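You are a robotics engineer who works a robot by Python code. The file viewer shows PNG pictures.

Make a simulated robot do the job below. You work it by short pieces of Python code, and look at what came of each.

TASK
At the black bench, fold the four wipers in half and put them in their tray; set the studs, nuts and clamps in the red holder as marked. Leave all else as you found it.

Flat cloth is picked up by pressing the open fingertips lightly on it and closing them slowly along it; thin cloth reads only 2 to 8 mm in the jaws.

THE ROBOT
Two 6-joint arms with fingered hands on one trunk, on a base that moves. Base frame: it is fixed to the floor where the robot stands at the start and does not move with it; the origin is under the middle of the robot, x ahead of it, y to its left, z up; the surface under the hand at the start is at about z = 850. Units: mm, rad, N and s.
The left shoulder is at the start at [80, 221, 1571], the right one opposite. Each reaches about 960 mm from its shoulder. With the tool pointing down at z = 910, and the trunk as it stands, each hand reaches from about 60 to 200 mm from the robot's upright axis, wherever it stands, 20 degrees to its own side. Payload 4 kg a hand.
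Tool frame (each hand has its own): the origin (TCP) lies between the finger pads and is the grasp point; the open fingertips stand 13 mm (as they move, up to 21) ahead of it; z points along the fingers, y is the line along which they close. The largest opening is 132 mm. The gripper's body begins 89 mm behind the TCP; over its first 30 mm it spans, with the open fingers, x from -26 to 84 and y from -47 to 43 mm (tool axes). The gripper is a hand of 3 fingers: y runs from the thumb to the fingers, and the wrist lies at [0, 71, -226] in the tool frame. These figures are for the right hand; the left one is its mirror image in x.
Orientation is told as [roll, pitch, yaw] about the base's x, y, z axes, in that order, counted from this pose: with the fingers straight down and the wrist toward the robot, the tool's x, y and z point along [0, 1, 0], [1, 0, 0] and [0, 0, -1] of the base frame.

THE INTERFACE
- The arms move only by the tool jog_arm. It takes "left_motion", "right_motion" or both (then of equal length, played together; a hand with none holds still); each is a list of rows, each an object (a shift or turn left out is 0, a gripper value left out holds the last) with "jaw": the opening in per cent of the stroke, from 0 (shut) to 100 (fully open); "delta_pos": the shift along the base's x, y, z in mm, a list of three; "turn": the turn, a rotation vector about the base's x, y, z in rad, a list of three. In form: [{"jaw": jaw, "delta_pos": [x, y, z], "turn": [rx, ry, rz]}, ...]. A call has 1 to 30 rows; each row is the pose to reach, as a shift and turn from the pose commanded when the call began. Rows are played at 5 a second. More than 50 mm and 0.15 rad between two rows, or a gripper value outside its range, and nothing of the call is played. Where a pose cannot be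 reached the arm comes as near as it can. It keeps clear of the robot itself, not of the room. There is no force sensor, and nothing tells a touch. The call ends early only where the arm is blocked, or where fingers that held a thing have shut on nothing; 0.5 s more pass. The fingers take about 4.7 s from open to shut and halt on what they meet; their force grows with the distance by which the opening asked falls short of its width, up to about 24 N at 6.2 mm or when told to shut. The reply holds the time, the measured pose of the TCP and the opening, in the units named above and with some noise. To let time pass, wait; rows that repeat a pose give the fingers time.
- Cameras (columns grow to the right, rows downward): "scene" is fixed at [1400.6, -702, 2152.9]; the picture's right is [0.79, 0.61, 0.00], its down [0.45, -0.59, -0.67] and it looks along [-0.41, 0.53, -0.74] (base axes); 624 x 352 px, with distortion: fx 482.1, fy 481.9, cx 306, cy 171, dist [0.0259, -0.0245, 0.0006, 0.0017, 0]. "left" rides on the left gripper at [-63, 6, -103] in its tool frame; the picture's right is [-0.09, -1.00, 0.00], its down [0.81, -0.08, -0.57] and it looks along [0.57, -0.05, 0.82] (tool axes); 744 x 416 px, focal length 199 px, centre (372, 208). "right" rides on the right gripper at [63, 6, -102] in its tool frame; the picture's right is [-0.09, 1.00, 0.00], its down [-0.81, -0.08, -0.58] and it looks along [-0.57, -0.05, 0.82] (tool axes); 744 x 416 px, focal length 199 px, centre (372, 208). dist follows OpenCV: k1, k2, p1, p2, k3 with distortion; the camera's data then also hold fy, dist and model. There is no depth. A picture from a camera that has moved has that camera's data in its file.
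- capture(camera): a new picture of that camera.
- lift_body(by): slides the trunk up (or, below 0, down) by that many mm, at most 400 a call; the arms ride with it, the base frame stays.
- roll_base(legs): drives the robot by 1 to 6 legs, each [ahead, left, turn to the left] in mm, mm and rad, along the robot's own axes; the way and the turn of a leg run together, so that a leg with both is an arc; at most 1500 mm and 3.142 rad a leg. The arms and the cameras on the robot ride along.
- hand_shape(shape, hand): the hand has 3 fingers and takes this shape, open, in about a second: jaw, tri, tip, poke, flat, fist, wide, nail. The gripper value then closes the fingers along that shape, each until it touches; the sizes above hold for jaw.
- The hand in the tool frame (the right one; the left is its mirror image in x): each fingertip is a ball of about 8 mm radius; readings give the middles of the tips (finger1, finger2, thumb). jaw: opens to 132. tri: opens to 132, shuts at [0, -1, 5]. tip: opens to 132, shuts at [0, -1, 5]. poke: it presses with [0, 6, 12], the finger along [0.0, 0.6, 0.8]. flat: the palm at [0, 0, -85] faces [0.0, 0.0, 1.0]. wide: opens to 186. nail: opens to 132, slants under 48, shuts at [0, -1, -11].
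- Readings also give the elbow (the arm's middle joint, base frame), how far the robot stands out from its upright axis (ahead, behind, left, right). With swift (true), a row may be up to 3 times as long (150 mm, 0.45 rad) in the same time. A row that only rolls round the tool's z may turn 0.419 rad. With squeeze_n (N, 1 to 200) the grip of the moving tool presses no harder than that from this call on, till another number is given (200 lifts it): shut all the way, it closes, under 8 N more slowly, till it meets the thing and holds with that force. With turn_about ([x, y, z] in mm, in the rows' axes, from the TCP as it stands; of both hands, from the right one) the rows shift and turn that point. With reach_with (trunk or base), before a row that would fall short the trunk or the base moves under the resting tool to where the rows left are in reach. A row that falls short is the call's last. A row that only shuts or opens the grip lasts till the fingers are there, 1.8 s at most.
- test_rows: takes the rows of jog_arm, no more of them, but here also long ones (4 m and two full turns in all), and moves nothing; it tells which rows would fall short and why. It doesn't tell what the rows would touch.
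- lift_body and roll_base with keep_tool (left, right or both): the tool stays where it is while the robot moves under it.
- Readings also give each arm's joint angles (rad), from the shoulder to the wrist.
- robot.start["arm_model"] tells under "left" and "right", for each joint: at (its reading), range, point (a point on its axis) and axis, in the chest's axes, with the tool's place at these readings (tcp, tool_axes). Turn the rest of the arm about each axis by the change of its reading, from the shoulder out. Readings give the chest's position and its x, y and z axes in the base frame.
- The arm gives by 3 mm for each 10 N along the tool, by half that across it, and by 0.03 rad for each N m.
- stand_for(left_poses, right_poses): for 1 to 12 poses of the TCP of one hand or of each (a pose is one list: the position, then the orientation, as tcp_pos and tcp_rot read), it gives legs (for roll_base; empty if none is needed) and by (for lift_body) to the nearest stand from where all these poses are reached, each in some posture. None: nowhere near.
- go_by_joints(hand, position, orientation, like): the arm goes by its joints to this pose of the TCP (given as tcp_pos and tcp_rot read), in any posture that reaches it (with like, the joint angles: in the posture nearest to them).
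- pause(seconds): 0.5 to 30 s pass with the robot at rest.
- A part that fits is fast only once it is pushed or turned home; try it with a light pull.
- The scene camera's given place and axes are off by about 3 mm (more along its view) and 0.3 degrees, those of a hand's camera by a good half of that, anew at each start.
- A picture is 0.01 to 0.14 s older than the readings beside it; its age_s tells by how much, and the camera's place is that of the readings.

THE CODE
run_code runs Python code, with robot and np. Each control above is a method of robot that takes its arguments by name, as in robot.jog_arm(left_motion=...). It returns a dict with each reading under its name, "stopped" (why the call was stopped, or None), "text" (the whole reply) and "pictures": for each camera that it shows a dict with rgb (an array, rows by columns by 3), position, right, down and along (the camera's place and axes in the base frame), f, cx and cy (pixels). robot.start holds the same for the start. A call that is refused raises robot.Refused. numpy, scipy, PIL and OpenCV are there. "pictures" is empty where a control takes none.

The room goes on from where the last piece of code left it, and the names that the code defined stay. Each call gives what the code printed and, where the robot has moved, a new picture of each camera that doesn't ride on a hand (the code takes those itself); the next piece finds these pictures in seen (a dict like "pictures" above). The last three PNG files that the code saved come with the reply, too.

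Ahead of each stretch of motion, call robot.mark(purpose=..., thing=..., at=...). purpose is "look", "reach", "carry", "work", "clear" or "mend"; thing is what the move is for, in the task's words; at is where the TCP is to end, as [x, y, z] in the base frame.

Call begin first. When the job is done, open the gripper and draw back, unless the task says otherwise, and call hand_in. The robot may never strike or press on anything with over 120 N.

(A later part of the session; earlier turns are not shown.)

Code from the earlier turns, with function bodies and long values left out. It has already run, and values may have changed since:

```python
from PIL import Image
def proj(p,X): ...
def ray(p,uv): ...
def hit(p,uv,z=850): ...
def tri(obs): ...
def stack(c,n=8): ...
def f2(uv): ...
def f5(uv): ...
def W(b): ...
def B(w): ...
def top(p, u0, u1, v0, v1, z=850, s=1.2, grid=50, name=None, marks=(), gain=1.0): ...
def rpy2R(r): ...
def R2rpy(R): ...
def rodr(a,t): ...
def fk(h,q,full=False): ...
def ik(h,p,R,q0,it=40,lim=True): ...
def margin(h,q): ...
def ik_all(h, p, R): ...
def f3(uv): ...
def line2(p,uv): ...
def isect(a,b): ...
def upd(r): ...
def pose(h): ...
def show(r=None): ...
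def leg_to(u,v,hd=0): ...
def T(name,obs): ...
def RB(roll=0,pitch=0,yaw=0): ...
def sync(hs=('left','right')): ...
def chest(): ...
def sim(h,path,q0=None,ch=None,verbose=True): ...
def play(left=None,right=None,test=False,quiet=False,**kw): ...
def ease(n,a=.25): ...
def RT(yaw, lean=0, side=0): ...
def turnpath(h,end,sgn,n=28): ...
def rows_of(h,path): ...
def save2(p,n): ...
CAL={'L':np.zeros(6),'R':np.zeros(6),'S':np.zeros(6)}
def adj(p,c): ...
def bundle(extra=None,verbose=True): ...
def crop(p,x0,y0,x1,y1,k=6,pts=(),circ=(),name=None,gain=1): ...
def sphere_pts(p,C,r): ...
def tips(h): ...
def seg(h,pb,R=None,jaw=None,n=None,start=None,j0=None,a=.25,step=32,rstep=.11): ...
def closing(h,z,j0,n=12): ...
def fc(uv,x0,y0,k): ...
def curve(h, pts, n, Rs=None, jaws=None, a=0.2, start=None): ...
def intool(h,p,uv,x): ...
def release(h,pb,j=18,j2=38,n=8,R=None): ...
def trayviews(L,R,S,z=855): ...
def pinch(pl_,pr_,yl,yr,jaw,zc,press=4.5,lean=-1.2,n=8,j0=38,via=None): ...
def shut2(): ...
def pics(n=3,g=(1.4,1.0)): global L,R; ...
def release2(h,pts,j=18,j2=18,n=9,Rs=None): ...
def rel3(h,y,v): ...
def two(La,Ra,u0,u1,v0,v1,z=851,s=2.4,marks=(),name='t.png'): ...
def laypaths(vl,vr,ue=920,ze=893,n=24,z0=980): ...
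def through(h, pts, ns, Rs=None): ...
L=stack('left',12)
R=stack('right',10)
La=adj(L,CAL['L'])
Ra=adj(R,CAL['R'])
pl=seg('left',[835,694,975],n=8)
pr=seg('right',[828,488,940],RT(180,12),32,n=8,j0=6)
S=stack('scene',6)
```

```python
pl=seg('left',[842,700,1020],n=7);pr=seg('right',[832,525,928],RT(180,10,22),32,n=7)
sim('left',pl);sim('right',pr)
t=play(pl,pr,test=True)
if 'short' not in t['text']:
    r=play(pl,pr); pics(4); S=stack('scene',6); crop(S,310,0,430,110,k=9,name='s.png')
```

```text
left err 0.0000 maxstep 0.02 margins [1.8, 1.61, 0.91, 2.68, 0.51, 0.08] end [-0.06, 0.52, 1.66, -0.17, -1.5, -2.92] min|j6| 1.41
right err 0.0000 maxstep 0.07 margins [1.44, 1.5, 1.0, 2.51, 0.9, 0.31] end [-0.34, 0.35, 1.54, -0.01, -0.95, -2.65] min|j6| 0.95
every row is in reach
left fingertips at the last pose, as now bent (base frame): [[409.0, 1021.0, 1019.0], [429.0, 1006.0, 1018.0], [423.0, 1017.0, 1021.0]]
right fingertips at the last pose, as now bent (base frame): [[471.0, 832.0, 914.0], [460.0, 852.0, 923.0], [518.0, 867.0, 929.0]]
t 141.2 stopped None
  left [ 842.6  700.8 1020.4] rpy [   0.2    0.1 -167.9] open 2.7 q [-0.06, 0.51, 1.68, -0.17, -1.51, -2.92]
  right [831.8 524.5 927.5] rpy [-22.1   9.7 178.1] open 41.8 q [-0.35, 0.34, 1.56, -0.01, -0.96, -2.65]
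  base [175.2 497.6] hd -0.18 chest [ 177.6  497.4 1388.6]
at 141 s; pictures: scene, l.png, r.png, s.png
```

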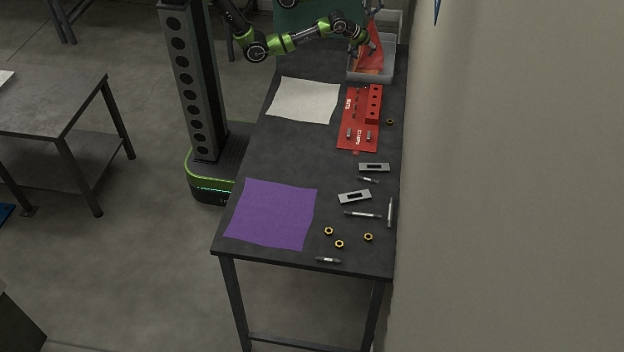

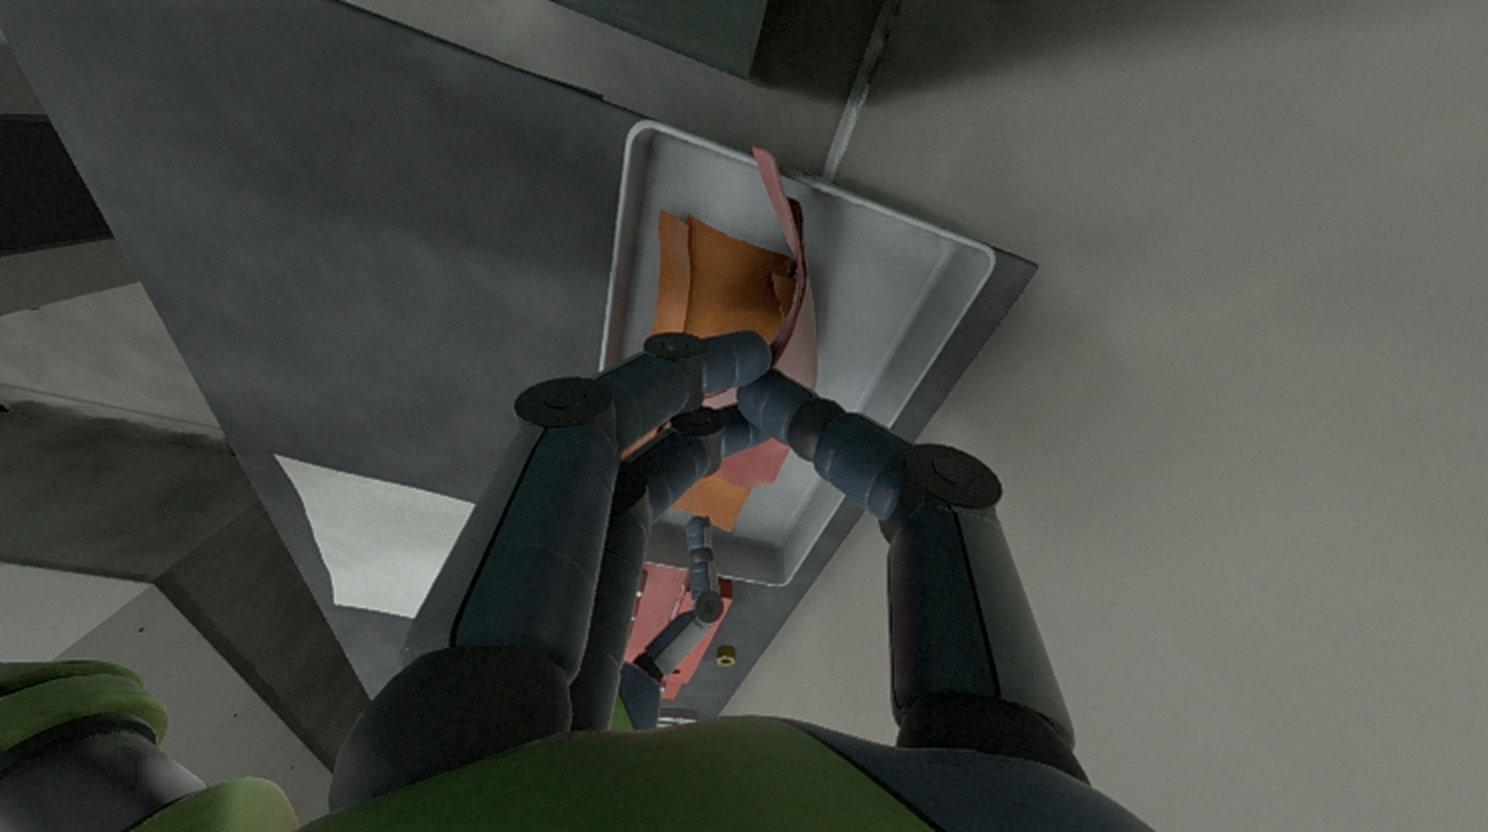

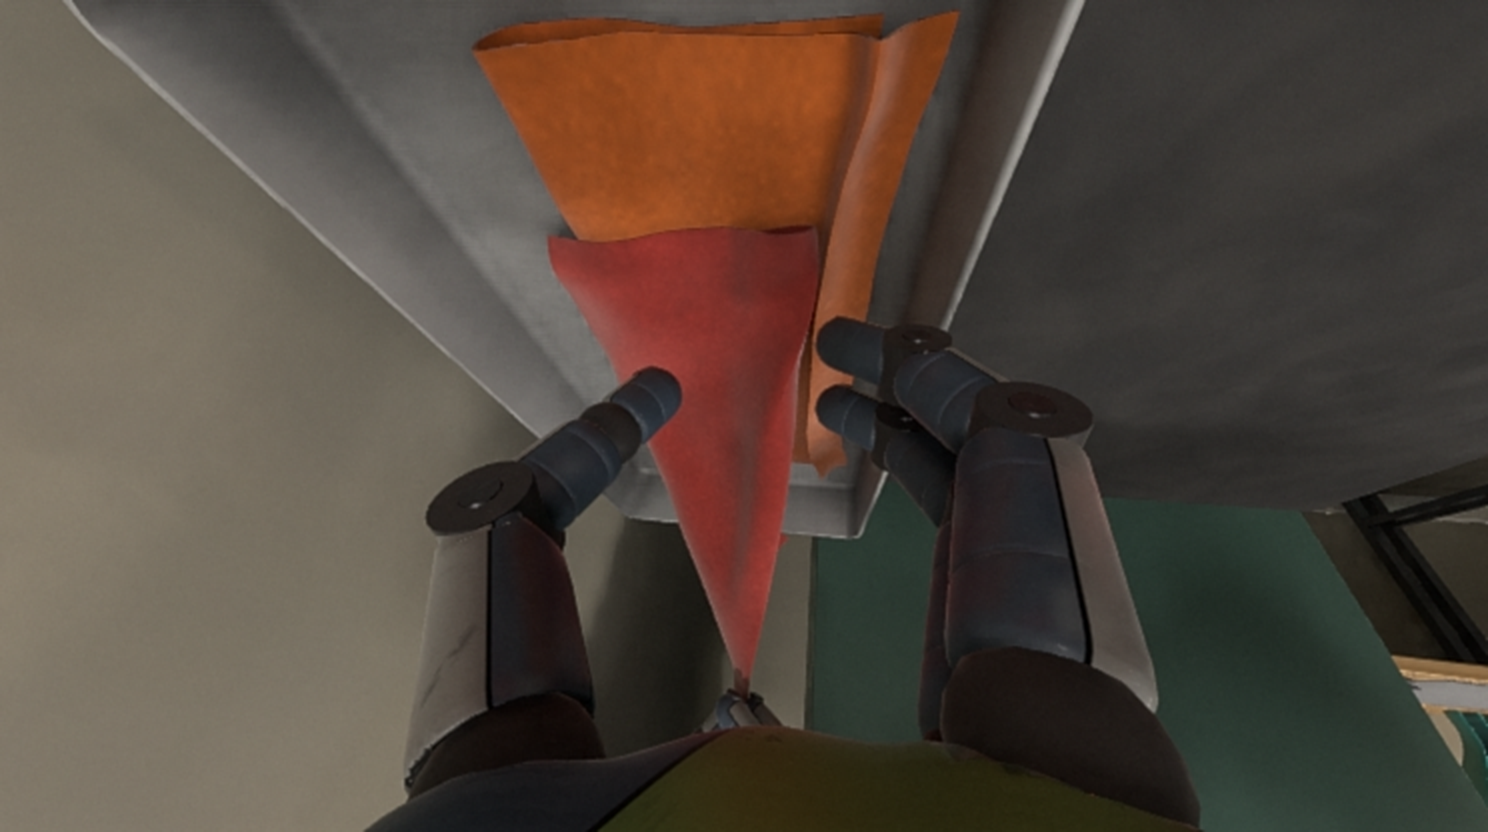

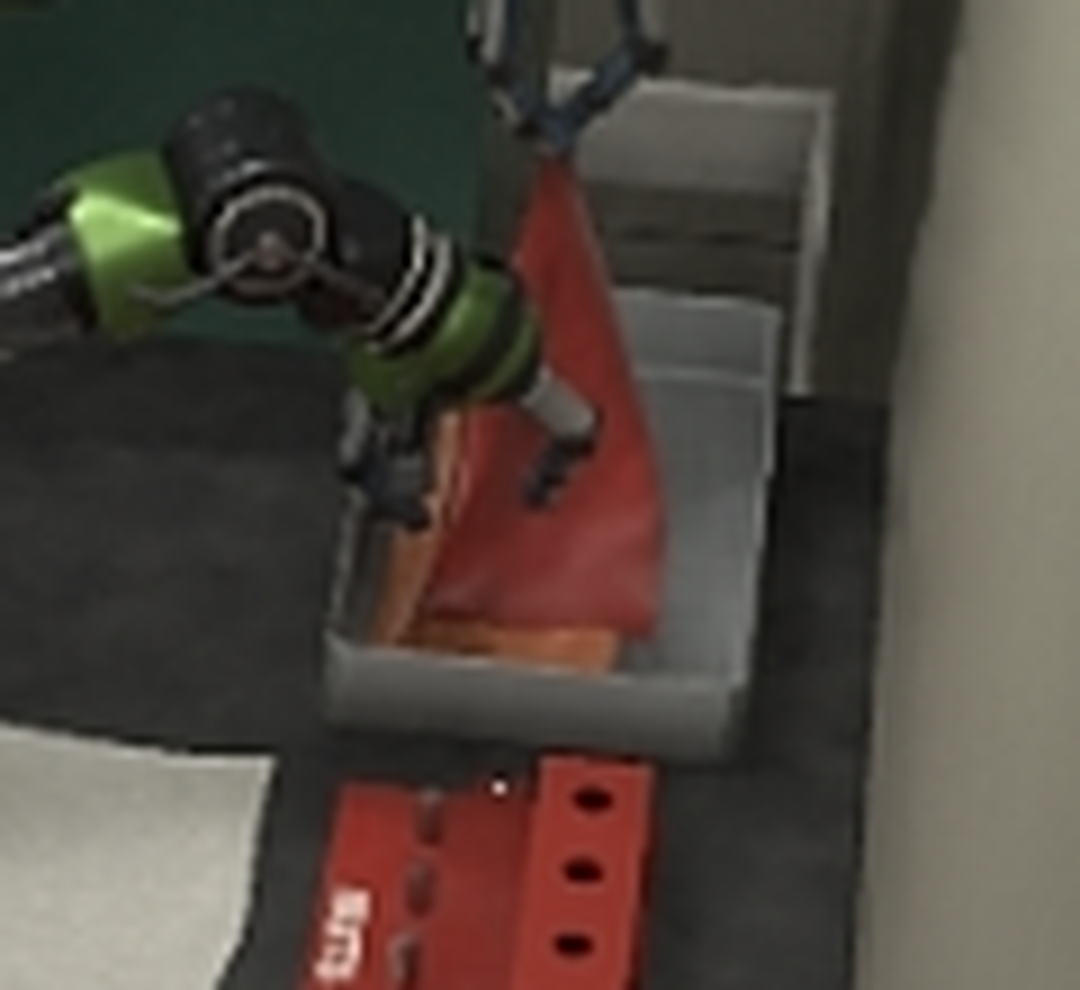

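```python
La=adj(L,CAL['L']);Ra=adj(R,CAL['R']);Sa=adj(S,CAL['S'])
T('apex end',[(Ra,f2((816,230))),(Sa,fc((420,615),310,0,9))])
T('top corner',[(Ra,f2((549,236))),(Sa,fc((655,634),310,0,9)),(La,f2((773,481)))])
E=B(hit(Ra,f2((816,230)),864)); Pp=np.array([843,703,1014]); print(E,np.linalg.norm(E-Pp))
ln=np.array([W(E+(Pp-E)*s) for s in np.linspace(0,1,24)])
crop(R,250,80,520,380,k=4,pts=[ln],name='a.png',gain=1.4); crop(S,335,5,400,80,k=14,pts=[],name='c.png',gain=1.3)
crop(Sa,335,5,400,80,k=14,pts=[ln],name='c.png',gain=1.3)
crop(L,315,65,435,185,k=9,name='b.png',gain=1.9)
```

```text
apex end [811.  514.  860.1] [[2.9, -0.6], [0.5, -0.0]]
top corner [925.4 519.4 855.6] [[0.4, 3.8], [0.2, 0.6], [-1.0, 0.3]]
[813.  511.9 864. ] 244.79785939232553
at 141 s; pictures: a.png, c.png, b.png
```

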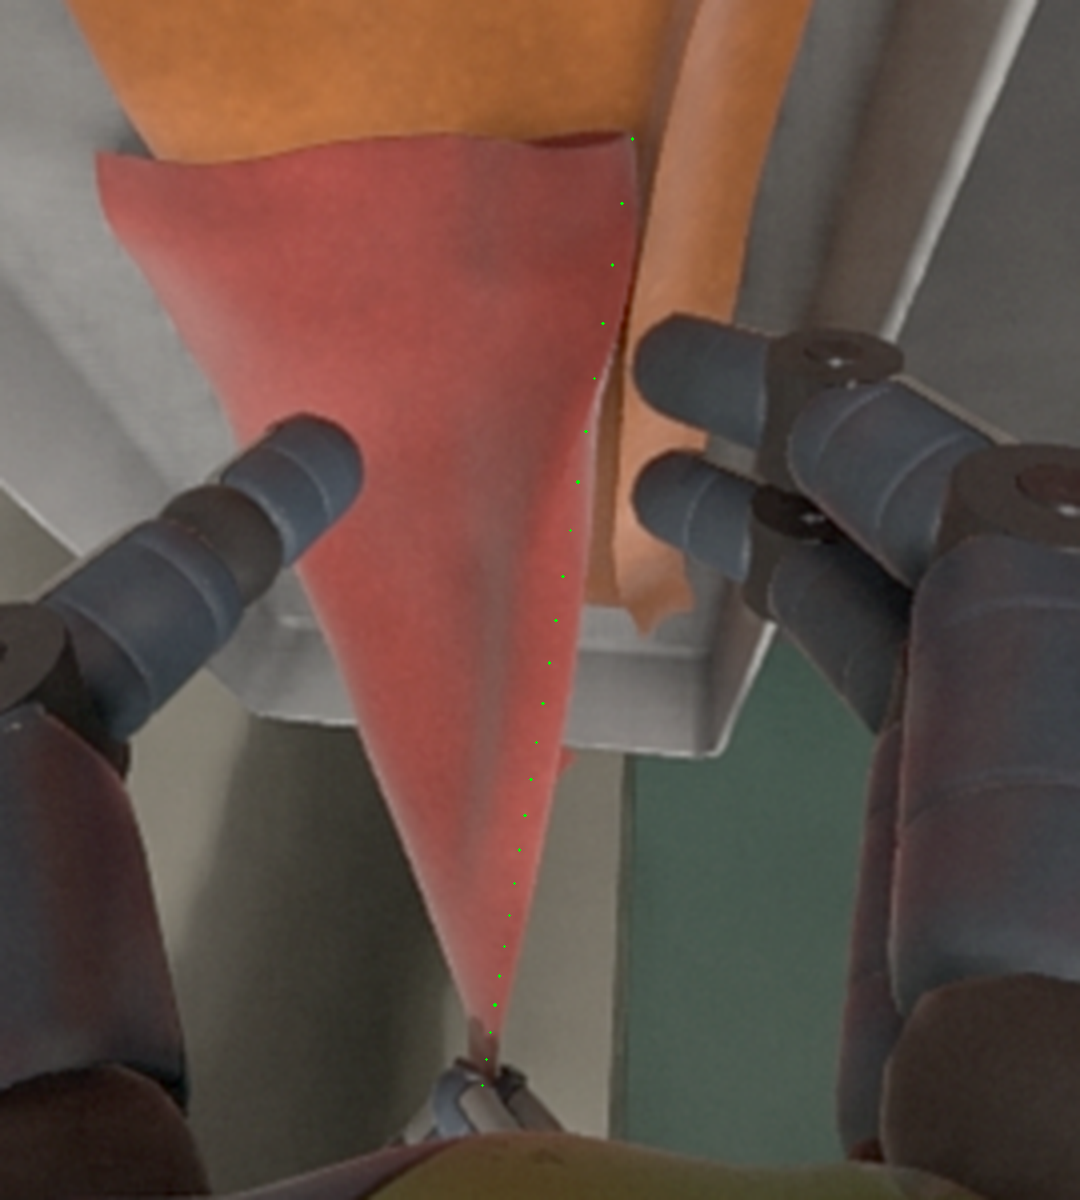

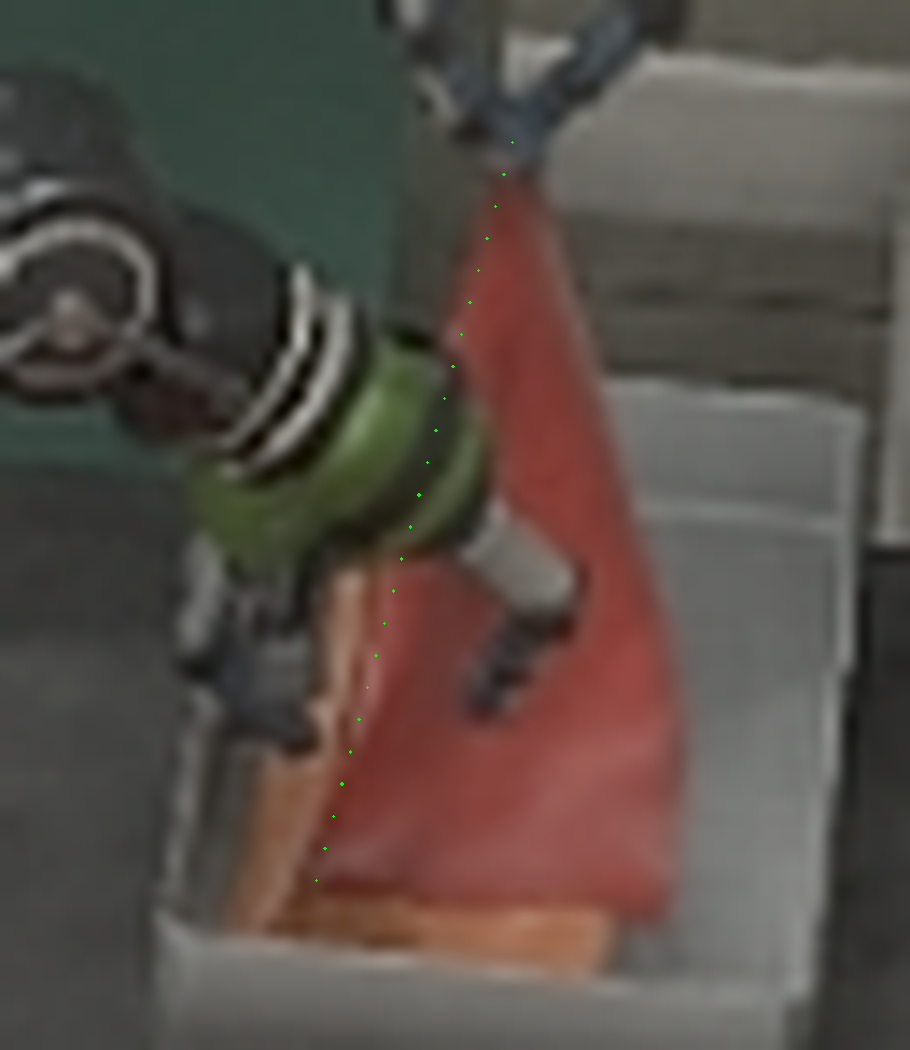

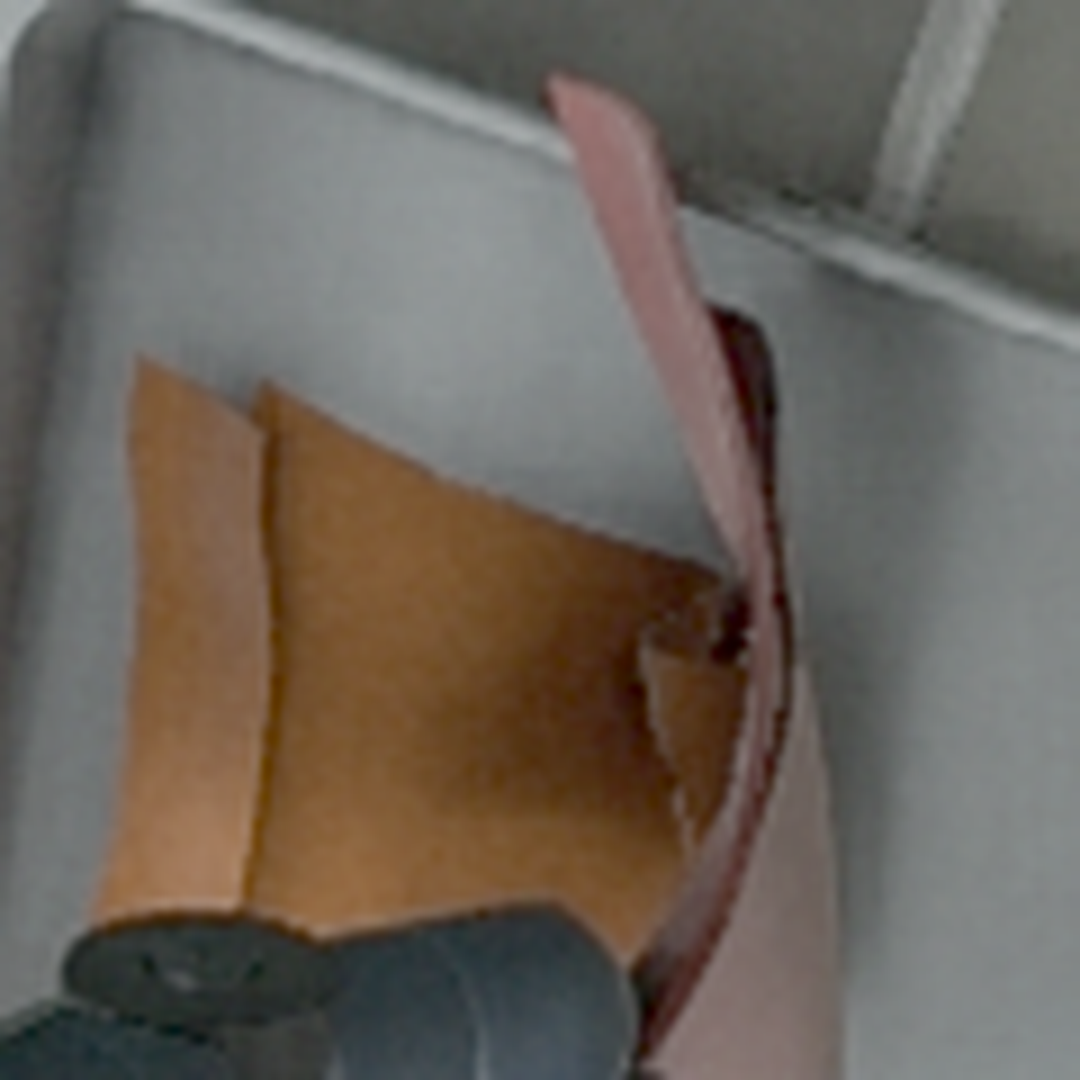

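```python
pl=curve('left',[[895,700,1040],[908,703,1105]],11);pr=seg('right',[880,525,940],RT(180,5,35),32,n=11)
sim('left',pl);sim('right',pr)
t=play(pl,pr,test=True)
if 'short' not in t['text']:
    r=play(pl,pr); pics(2); S=stack('scene',3); crop(S,310,0,430,110,k=9,name='s.png')
```

```text
left err 0.0000 maxstep 0.06 margins [1.81, 1.38, 0.93, 2.69, 0.46, 0.06] end [-0.04, 0.79, 1.44, -0.16, -1.55, -2.94] min|j6| 1.44
right err 0.0001 maxstep 0.04 margins [1.53, 1.51, 1.03, 2.53, 1.06, 0.23] end [-0.23, 0.5, 1.3, 0.34, -0.89, -2.77] min|j6| 0.89
every row is in reach
left fingertips at the last pose, as now bent (base frame): [[466.0, 1054.0, 1104.0], [486.0, 1040.0, 1103.0], [480.0, 1050.0, 1106.0]]
right fingertips at the last pose, as now bent (base frame): [[512.0, 856.0, 926.0], [502.0, 873.0, 940.0], [560.0, 890.0, 939.0]]
t 143.9 stopped None
  left [ 909.2  703.7 1105.7] rpy [   0.2    0.1 -167.9] open 2.7 q [-0.04, 0.78, 1.47, -0.16, -1.56, -2.94]
  right [879.9 524.2 940. ] rpy [-35.1   4.7 178.5] open 41.8 q [-0.22, 0.48, 1.34, 0.33, -0.9, -2.77]
  base [175.2 497.6] hd -0.18 chest [ 178.2  497.3 1388.6]
at 145 s; pictures: scene, l.png, r.png, s.png
```

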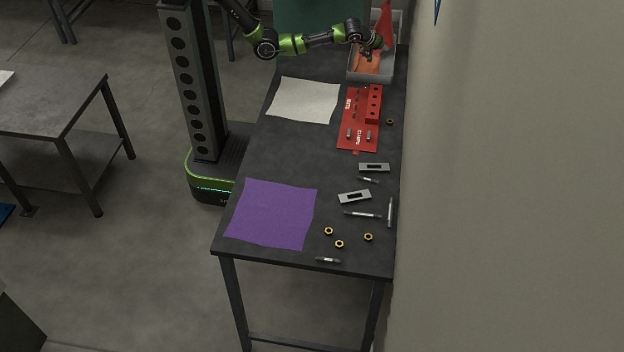

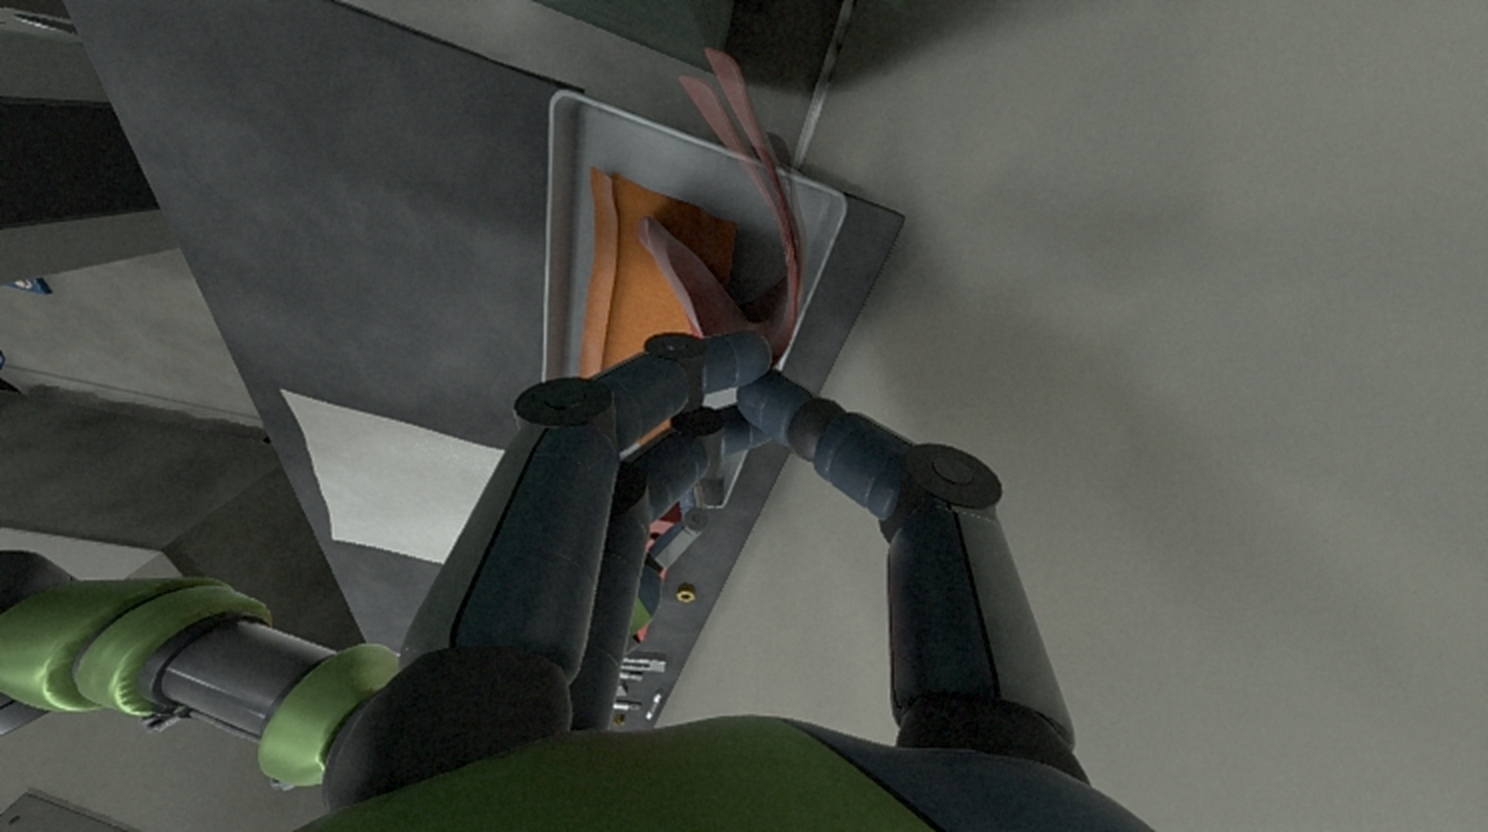

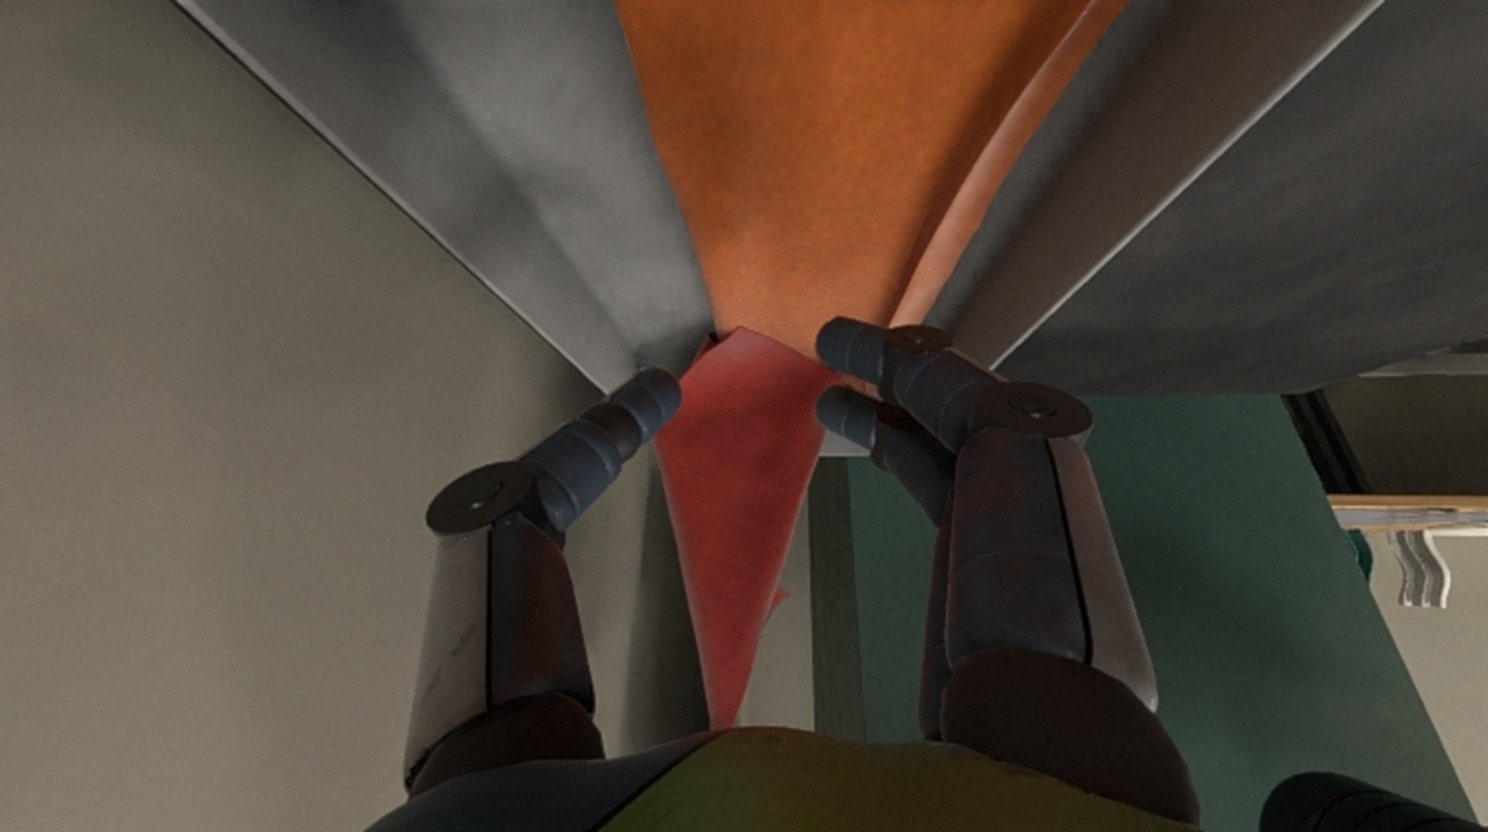

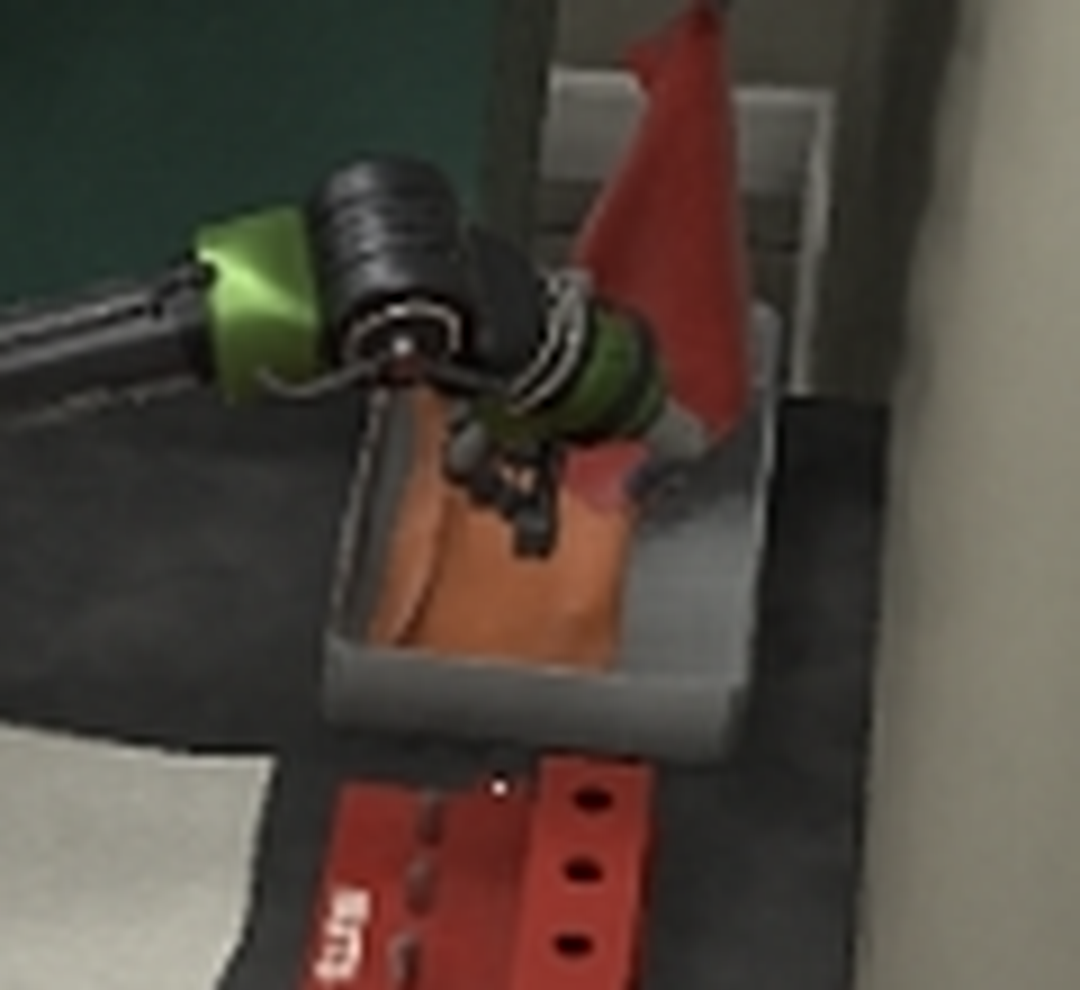

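```python
pl=curve('left',[[900,703,1145],[860,700,1160]],16,Rs=[RT(-150),RT(-88)]);pr=seg('right',[858,520,965],RT(180,5,45),32,n=16)
sim('left',pl);sim('right',pr)
t=play(pl,pr,test=True)
if 'short' not in t['text']:
    r=play(pl,pr)
    robot.pause(seconds=1.5) if False else None
    pics(1); S=stack('scene',1); crop(S,310,0,430,110,k=9,name='s.png')
```

```text
left err 0.2183 maxstep 0.12 margins [1.73, 1.22, 1.12, 1.98, 0.0, 0.08] end [-0.14, 0.95, 1.31, -0.88, -2.01, -1.95] min|j6| 1.56
right err 0.0001 maxstep 0.02 margins [1.64, 1.57, 1.13, 2.34, 1.1, 0.22] end [-0.17, 0.42, 1.43, 0.52, -0.91, -2.78] min|j6| 0.89
left hand would fall short: row 14, 15, 16 (row 14: joint 5 at its end (1 is at the shoulder); short by 10.0 mm and 0.157 rad; the last pose is in reach with the trunk moved by 150.0 mm; with reach_with the robot looks for a place from which the rows are in reach)
left fingertips at the last pose, as now bent (base frame): [[425.0, 1014.0, 1159.0], [443.0, 1031.0, 1158.0], [431.0, 1026.0, 1161.0]]
right fingertips at the last pose, as now bent (base frame): [[494.0, 843.0, 950.0], [485.0, 858.0, 967.0], [543.0, 876.0, 964.0]]
at 145 s; pictures: scene
```

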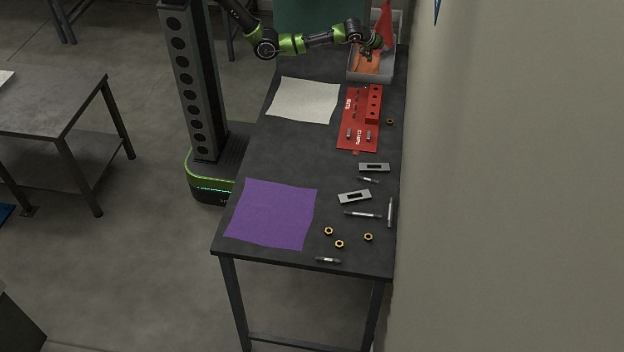

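```python
pl=curve('left',[[900,703,1145],[868,700,1160]],15,Rs=[RT(-150,5),RT(-100,18)]);pr=seg('right',[858,520,965],RT(180,5,45),32,n=15)
sim('left',pl);sim('right',pr)
t=play(pl,pr,test=True)
if 'short' not in t['text']:
    r=play(pl,pr)
    pics(1); S=stack('scene',1); crop(S,310,0,430,110,k=9,name='s.png')
```

```text
left err 0.0000 maxstep 0.13 margins [1.71, 1.36, 0.9, 2.05, 0.07, 0.08] end [-0.16, 0.75, 1.66, -0.82, -1.94, -1.97] min|j6| 1.55
right err 0.0001 maxstep 0.02 margins [1.64, 1.57, 1.13, 2.34, 1.1, 0.22] end [-0.17, 0.42, 1.43, 0.52, -0.91, -2.78] min|j6| 0.89
every row is in reach
left fingertips at the last pose, as now bent (base frame): [[432.0, 1020.0, 1155.0], [452.0, 1033.0, 1162.0], [440.0, 1031.0, 1161.0]]
right fingertips at the last pose, as now bent (base frame): [[494.0, 843.0, 950.0], [485.0, 858.0, 967.0], [543.0, 876.0, 964.0]]
STOPPED stopped in row 11 (left hand): the held thing left the tool; the commanded pose is now the measured one
t 148.0 stopped stopped in row 11 (left hand): the held thing left the tool; the commanded pose is now the measured one
  left [ 894.4  703.4 1152. ] rpy [   7.6    5.3 -132.9] open 0.0 q [-0.1, 0.78, 1.6, -0.54, -1.72, -2.44]
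  right [864.4 520.7 956.9] rpy [-42.3   4.6 178.2] open 41.8 q [-0.19, 0.42, 1.42, 0.47, -0.91, -2.78]
  base [175.2 497.6] hd -0.18 chest [ 178.   497.1 1388.6]
at 148 s; pictures: scene, l.png, r.png, s.png
```

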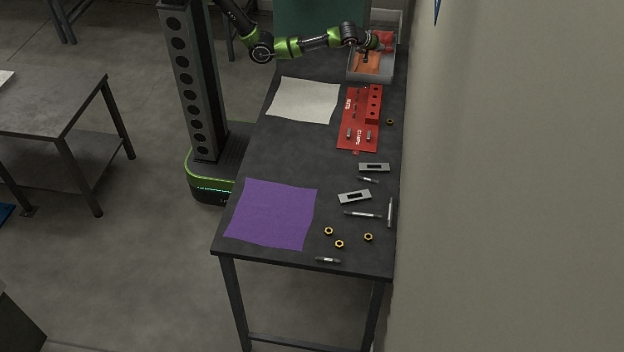

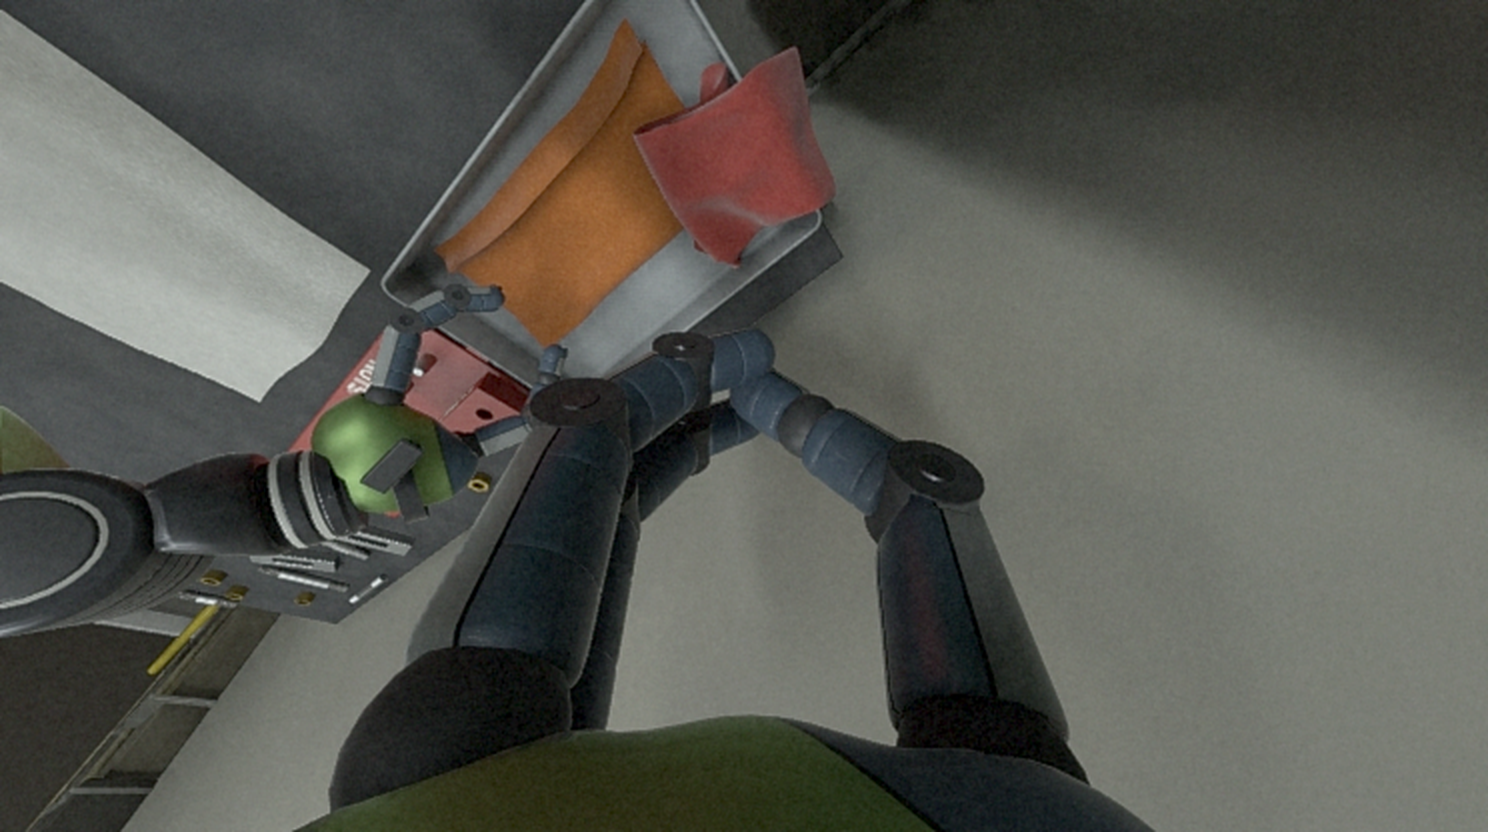

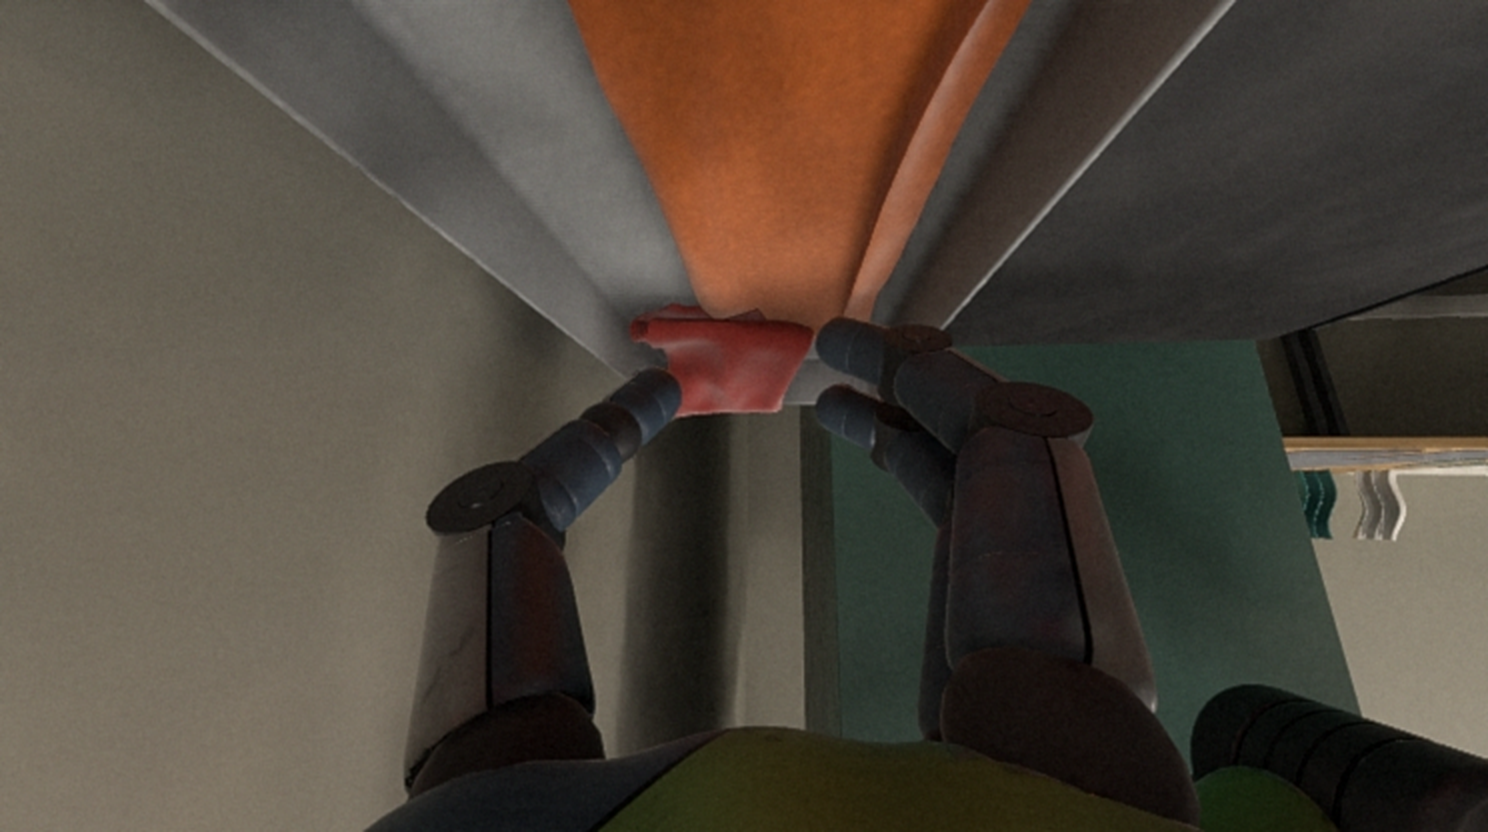

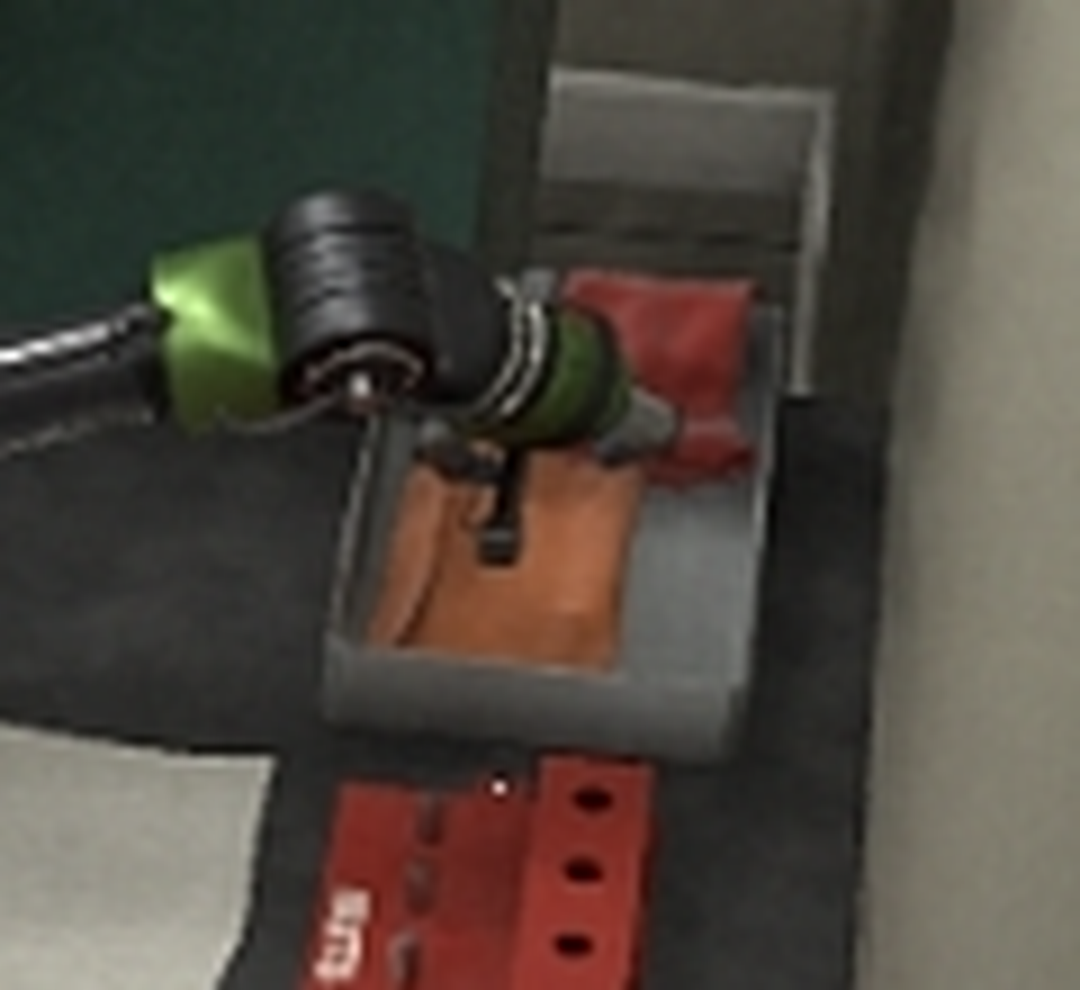

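```python
L=stack('left',14);R=stack('right',12);S=stack('scene',12)
La=adj(L,CAL['L']);Ra=adj(R,CAL['R']);Sa=adj(S,CAL['S'])
crop(L,300,10,440,150,k=9,name='a.png',gain=1.5);crop(R,300,140,430,220,k=11,name='b.png',gain=1.6)
a=top(La,790,1000,600,840,z=870,s=3.2,gain=1.4,grid=25);b=top(La,790,1000,600,840,z=902,s=3.2,gain=1.4,grid=25)
I=Image.new('RGB',(a.width*2,a.height));I.paste(a,(0,0));I.paste(b,(a.width,0));I.save('t.png')
```

```text
at 148 s; pictures: a.png, b.png, t.png
```

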